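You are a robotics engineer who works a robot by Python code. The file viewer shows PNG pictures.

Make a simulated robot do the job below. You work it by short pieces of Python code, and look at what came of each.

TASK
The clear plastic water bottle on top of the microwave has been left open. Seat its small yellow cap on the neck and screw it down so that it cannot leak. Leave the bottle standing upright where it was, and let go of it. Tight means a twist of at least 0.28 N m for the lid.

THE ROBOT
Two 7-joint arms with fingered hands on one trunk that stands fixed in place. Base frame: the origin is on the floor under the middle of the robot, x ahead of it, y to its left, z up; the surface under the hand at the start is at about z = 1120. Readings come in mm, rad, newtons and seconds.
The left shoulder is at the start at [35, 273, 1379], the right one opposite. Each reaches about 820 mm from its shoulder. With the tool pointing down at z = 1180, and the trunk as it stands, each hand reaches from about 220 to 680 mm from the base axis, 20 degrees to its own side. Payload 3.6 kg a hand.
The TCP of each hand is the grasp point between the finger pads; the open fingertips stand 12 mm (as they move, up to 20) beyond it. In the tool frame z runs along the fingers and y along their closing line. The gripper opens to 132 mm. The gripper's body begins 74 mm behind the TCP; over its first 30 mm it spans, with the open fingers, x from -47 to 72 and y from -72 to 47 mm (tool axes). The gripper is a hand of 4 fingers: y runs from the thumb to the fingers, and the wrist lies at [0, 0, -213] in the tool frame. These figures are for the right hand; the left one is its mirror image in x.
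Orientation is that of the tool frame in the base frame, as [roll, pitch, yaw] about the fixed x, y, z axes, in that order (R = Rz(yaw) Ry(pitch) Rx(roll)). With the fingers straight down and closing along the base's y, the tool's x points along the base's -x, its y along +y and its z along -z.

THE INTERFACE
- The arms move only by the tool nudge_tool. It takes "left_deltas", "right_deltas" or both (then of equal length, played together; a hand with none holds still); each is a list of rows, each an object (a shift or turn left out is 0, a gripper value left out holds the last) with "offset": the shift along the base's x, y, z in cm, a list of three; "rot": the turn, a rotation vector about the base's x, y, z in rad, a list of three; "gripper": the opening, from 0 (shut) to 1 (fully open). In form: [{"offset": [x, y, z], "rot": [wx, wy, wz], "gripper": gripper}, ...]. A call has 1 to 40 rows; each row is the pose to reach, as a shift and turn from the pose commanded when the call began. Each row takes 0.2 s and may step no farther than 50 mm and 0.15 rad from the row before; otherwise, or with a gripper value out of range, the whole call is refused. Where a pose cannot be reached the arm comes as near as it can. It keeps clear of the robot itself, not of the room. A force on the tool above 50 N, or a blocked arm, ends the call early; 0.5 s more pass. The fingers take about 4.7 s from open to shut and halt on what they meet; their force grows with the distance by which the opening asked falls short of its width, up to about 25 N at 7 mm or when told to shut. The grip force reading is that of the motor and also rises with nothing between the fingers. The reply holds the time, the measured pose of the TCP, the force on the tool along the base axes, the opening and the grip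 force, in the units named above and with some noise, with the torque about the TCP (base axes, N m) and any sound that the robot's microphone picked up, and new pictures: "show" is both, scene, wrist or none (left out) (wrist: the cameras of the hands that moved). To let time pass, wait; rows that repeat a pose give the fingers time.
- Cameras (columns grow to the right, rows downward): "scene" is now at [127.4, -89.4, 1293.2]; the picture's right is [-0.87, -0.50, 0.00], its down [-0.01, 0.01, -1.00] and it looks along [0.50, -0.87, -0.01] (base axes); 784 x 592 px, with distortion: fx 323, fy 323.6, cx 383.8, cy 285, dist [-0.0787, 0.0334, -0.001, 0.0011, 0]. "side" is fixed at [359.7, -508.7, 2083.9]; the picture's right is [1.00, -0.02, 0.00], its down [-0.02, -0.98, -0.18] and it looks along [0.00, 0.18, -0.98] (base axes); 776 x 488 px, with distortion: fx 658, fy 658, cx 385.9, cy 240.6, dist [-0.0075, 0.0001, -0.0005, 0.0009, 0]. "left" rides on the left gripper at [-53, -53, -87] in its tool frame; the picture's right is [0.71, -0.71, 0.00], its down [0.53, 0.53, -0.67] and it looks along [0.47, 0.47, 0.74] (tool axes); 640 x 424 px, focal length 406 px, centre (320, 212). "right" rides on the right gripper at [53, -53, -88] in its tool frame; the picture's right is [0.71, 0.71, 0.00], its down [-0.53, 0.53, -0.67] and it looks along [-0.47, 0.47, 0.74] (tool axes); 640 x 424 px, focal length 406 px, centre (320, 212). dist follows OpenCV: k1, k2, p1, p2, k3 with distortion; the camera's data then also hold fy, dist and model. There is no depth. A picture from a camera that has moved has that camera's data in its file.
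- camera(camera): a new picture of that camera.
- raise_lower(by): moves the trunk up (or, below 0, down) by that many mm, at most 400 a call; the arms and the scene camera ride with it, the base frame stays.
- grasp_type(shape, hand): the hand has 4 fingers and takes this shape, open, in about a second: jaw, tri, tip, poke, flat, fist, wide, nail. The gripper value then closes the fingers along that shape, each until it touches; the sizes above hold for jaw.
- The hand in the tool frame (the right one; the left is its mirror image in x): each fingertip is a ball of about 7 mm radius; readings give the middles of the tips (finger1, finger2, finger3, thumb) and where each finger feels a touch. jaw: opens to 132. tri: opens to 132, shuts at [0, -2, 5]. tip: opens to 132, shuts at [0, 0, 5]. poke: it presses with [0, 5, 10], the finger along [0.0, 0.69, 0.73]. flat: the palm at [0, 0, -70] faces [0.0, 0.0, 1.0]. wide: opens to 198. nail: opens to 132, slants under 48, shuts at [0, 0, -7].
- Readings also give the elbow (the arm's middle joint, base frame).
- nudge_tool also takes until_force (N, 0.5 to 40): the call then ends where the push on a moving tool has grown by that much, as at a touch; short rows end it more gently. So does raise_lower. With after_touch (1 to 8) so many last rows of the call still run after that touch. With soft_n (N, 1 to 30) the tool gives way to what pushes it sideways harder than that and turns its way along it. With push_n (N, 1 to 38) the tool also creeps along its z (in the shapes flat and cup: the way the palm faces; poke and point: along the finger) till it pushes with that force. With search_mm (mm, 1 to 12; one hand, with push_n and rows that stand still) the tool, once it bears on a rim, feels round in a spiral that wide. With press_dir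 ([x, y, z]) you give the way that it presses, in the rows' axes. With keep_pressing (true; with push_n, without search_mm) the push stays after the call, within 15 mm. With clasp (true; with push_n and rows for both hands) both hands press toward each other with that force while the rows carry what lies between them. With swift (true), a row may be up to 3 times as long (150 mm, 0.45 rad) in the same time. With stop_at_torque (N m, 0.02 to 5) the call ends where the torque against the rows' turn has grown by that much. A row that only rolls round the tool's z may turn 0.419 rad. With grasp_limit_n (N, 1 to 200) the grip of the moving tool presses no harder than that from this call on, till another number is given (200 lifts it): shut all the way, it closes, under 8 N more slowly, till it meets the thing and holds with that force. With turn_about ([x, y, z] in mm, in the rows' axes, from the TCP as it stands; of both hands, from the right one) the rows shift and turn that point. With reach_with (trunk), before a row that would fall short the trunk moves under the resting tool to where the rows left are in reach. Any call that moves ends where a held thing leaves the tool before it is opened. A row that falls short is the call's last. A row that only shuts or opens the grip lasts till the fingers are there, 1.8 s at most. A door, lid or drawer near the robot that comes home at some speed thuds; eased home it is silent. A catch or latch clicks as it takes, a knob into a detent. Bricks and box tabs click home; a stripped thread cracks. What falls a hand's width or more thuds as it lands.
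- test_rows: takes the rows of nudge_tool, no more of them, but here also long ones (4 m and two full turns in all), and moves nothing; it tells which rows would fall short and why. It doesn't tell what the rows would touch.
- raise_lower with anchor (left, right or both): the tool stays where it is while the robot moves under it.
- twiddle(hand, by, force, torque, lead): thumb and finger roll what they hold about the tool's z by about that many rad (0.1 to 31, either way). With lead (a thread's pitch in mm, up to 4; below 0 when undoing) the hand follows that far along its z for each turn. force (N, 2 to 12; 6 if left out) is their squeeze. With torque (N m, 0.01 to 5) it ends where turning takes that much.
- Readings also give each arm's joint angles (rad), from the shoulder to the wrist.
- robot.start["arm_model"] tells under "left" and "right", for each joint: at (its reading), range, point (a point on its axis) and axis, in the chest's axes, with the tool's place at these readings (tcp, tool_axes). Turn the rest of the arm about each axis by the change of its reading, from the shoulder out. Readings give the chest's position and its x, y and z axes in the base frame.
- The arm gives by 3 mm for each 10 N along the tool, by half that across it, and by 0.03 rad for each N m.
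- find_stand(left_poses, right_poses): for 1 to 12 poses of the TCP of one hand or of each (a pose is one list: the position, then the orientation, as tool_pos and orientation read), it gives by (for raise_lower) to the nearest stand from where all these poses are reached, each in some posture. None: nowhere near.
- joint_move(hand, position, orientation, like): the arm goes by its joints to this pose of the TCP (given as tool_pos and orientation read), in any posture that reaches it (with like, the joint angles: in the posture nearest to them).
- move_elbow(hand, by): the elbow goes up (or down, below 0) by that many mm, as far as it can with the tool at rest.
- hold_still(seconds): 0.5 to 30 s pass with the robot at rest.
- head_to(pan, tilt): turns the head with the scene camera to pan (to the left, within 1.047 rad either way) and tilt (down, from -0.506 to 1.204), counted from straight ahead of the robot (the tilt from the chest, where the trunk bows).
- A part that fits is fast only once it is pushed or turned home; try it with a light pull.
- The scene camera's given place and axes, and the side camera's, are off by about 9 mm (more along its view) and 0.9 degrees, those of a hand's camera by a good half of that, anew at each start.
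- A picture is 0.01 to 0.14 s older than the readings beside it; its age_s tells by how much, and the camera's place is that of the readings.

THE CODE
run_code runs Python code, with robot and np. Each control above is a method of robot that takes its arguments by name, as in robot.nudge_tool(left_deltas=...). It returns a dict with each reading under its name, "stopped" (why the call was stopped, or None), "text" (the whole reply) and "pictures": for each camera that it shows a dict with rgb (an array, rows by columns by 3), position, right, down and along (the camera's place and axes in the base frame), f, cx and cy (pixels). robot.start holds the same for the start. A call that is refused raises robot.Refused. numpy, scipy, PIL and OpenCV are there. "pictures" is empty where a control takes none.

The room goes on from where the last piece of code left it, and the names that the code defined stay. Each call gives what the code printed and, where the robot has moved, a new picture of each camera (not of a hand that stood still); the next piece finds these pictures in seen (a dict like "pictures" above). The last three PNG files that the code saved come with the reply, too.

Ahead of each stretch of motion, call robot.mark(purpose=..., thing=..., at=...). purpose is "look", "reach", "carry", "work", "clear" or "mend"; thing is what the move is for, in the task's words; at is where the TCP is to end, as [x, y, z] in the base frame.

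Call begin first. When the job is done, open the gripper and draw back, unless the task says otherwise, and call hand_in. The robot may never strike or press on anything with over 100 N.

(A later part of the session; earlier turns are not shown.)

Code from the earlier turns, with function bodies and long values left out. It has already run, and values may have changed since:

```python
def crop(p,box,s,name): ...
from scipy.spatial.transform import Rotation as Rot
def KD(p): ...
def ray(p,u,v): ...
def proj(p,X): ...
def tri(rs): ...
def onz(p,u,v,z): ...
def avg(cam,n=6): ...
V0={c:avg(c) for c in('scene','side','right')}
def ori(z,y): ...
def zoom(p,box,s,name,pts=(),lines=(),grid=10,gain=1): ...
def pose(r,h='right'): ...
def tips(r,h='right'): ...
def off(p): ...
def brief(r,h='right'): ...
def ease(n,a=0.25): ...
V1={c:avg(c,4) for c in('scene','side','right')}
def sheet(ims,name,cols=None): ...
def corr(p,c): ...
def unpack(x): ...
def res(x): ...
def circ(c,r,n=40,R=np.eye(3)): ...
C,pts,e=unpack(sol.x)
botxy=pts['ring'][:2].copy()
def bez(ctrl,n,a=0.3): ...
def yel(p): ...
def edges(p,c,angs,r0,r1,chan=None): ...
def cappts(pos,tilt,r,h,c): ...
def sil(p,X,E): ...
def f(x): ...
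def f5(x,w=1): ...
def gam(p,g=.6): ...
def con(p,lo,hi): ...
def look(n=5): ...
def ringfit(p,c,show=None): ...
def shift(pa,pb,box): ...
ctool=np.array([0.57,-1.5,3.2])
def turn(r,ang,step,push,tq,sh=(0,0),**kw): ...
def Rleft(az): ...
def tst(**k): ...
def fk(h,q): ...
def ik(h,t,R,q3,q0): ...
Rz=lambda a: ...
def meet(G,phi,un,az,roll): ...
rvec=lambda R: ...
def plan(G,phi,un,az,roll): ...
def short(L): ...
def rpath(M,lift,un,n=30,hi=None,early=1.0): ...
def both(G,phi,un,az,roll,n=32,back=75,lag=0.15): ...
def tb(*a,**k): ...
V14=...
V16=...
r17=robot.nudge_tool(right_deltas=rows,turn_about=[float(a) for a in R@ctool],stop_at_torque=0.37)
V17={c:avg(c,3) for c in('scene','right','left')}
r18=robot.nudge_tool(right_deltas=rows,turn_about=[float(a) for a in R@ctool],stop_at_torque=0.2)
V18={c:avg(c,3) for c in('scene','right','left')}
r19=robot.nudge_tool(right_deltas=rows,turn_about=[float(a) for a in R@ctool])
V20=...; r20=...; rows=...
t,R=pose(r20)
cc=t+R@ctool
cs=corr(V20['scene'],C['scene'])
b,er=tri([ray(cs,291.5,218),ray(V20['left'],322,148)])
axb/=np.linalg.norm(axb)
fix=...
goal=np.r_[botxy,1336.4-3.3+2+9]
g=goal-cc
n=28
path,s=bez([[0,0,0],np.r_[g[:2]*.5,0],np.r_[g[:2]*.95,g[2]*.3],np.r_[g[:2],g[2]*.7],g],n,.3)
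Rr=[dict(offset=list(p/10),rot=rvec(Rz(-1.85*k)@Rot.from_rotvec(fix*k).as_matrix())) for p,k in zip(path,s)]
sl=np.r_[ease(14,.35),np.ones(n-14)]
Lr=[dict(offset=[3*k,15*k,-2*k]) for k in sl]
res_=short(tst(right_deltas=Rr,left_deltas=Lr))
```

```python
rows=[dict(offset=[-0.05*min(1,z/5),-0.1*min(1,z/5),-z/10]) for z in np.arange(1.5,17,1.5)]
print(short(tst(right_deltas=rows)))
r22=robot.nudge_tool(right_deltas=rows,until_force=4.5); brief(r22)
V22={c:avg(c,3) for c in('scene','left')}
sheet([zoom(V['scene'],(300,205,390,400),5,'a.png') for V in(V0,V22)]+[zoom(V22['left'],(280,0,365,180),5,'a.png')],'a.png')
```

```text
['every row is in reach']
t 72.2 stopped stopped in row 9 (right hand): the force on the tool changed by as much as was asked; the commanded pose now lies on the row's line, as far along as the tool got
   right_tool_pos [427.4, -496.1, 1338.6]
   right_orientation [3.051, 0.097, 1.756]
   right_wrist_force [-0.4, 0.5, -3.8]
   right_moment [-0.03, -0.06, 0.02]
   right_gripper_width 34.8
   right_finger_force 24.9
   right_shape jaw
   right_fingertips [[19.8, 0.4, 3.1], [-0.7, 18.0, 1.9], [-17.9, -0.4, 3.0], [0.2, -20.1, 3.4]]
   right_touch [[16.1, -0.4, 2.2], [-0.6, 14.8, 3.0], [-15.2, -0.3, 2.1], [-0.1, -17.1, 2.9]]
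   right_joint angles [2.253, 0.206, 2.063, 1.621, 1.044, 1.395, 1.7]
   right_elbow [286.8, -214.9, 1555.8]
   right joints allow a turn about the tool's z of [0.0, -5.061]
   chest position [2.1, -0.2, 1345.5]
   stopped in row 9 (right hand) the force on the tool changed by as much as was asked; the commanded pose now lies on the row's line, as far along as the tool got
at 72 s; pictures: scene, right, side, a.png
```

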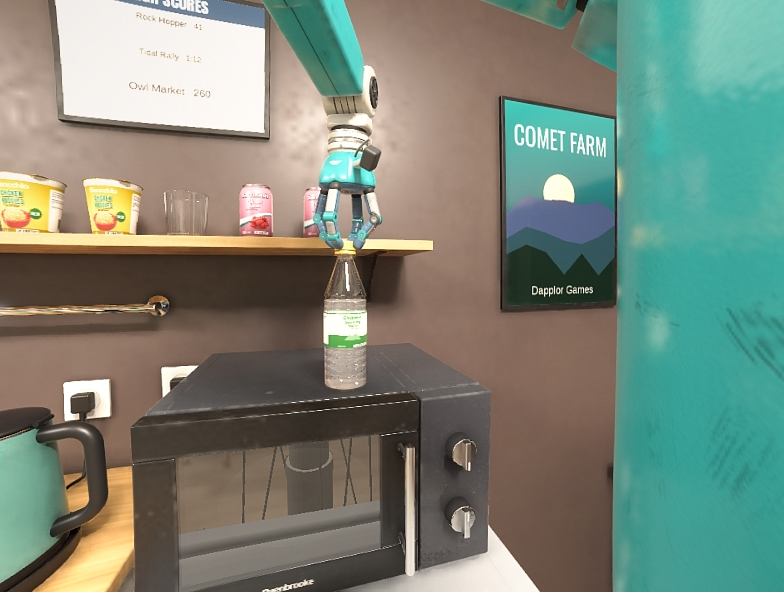

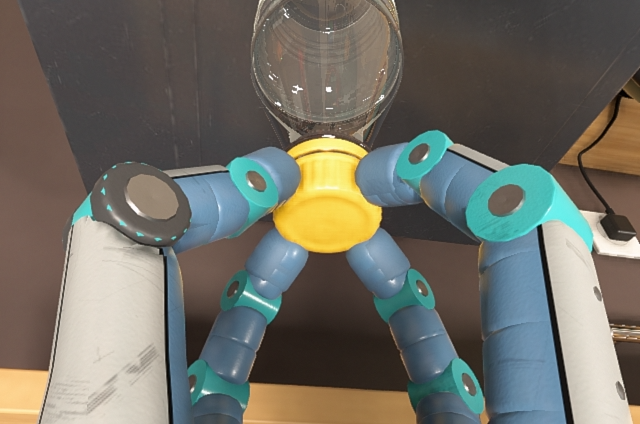

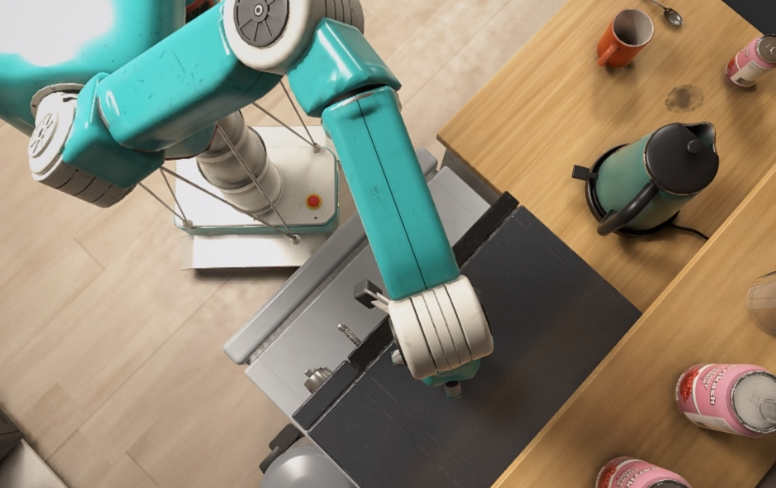

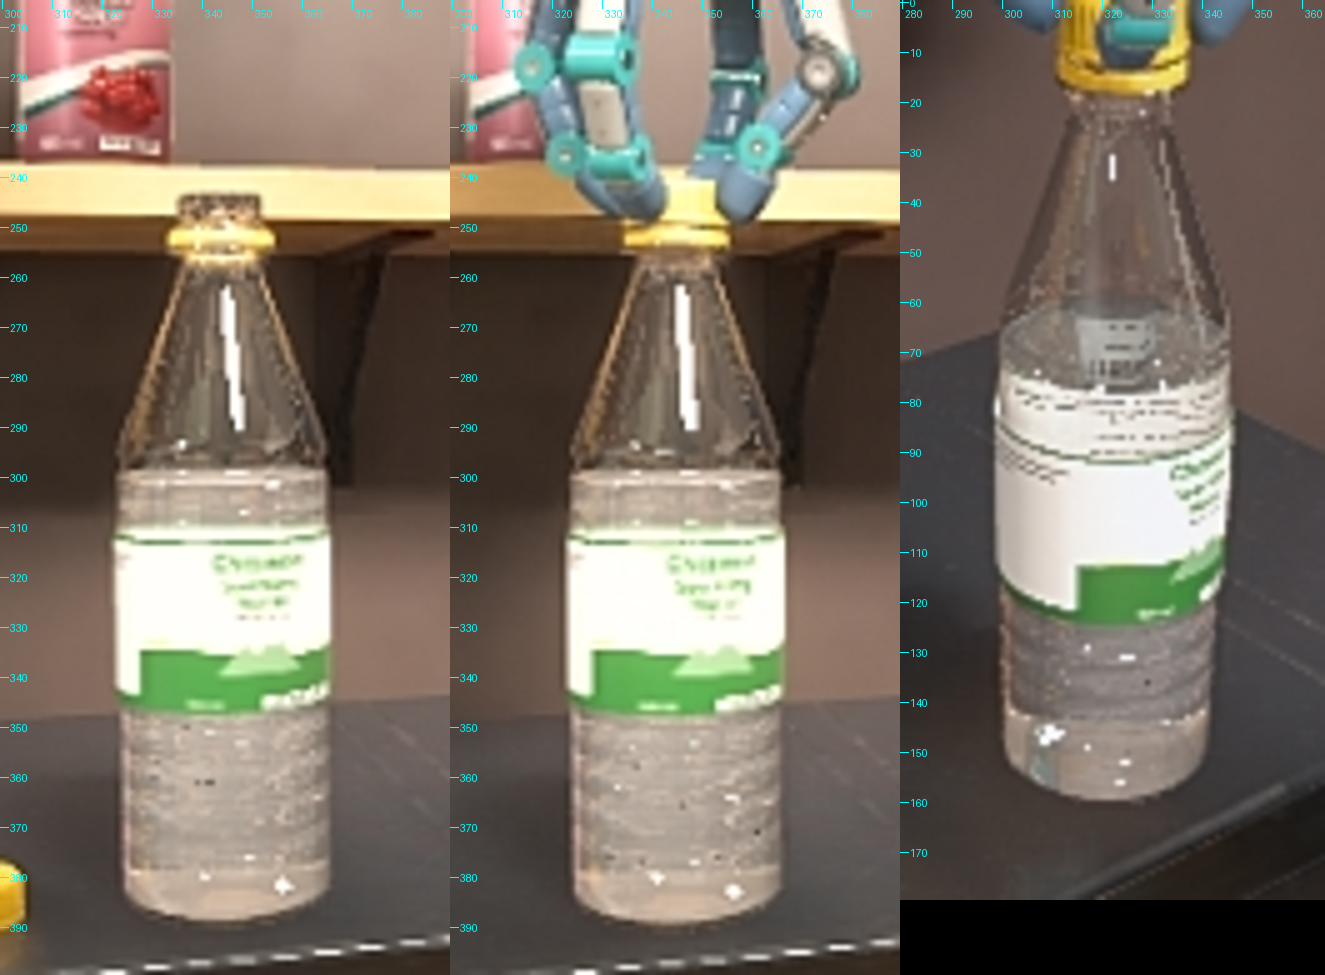

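```python
t,R=pose(r22)
o=np.array([1.0,0.8,-2.0])
endp=np.array([385,-470,1480.])
robot.mark(purpose='clear',thing='water bottle',at=[float(a) for a in endp])
rows=[dict(offset=list(o/20)),dict(offset=list(o/10)),dict(offset=list(o/10),gripper=0.42)]
path,s=bez([o,o+[0,0,40],o+[0,0,90],endp-t],12,.35)
rows+=[dict(offset=list(p/10),gripper=float(min(0.9,.46+.04*i))) for i,p in enumerate(path)]
res_=short(tst(right_deltas=rows)); print(res_)
if res_==['every row is in reach']:
    r23=robot.nudge_tool(right_deltas=rows); brief(r23)
    V23={c:avg(c,4) for c in('scene','left','side','right')}
    sheet([zoom(V['scene'],(300,225,390,400),5,'a.png') for V in(V0,V23)]+[zoom(V23['scene'],(325,232,362,265),16,'a.png',gain=.85)],'a.png')
    sheet([zoom(V['side'],(395,290,490,390),6,'b.png',gain=1.3) for V in(V1,V23)]+[zoom(V23['left'],(300,0,350,40),12,'b.png')],'b.png')
```

```text
['every row is in reach']
t 76.5 stopped None
   right_tool_pos [384.5, -466.8, 1480.3]
   right_orientation [3.051, 0.096, 1.759]
   right_wrist_force [0.3, 0.2, 0.1]
   right_moment [0.0, -0.03, 0.0]
   right_gripper_width 118.8
   right_finger_force 0.0
   right_shape jaw
   right_fingertips [[65.1, 0.1, 6.2], [0.6, 65.7, 6.3], [-65.8, 0.3, 6.4], [-0.5, -65.7, 4.8]]
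   right_joint angles [2.47, 0.222, 1.909, 1.459, 0.84, 1.676, 1.785]
   right_elbow [235.1, -204.4, 1608.5]
   right joints allow a turn about the tool's z of [0.524, -5.236]
   chest position [1.8, -0.1, 1346.0]
at 77 s; pictures: scene, right, side, a.png, b.png
```

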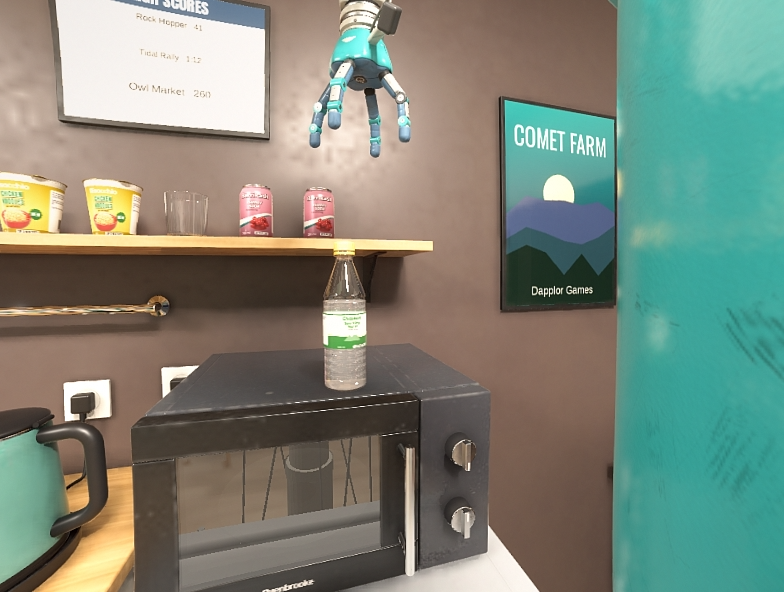

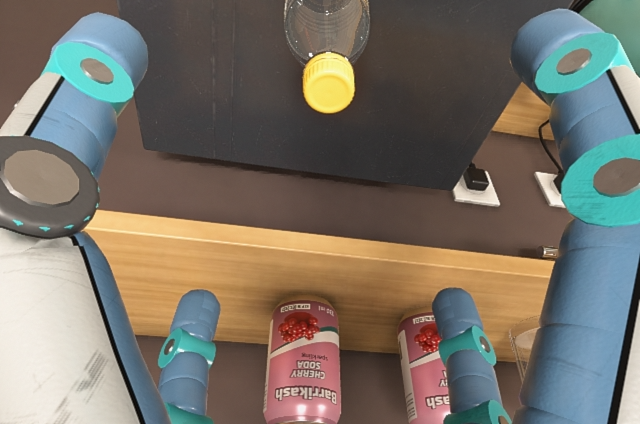

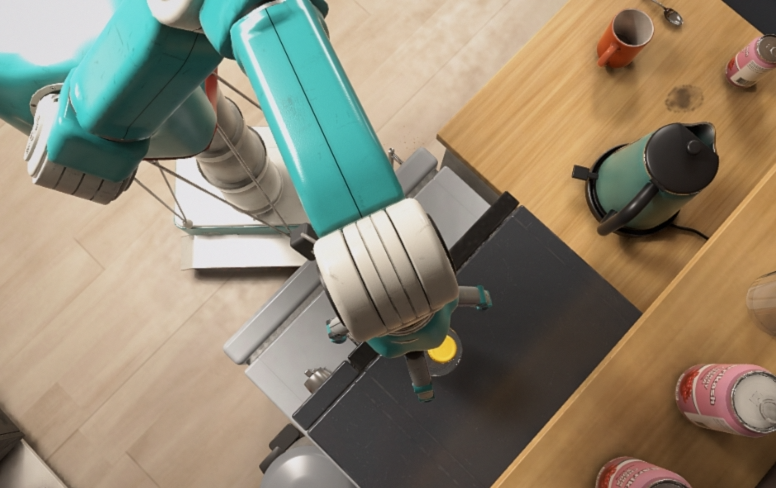

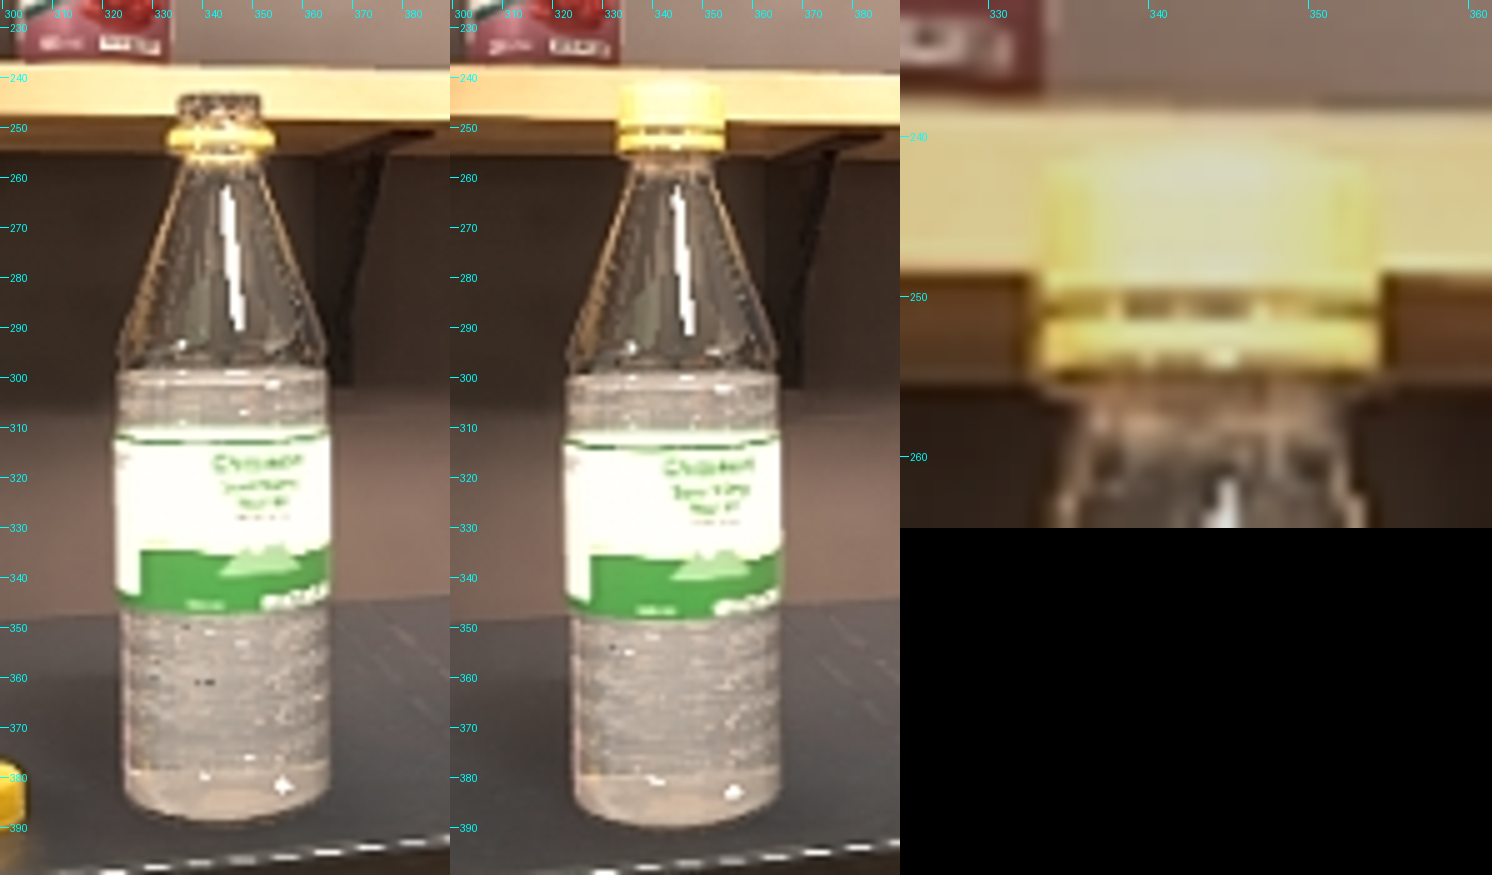

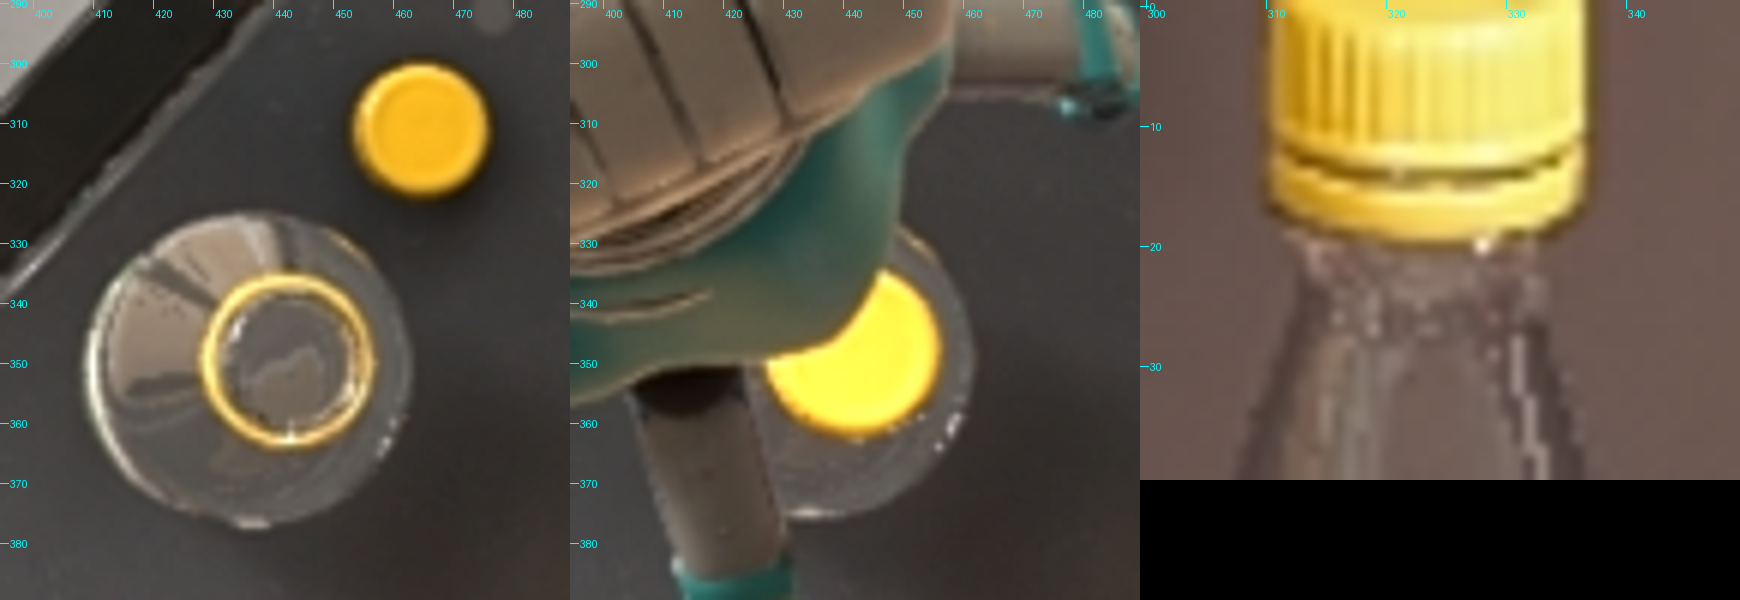

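Request:
hand_in()

```text
Handed in.
```

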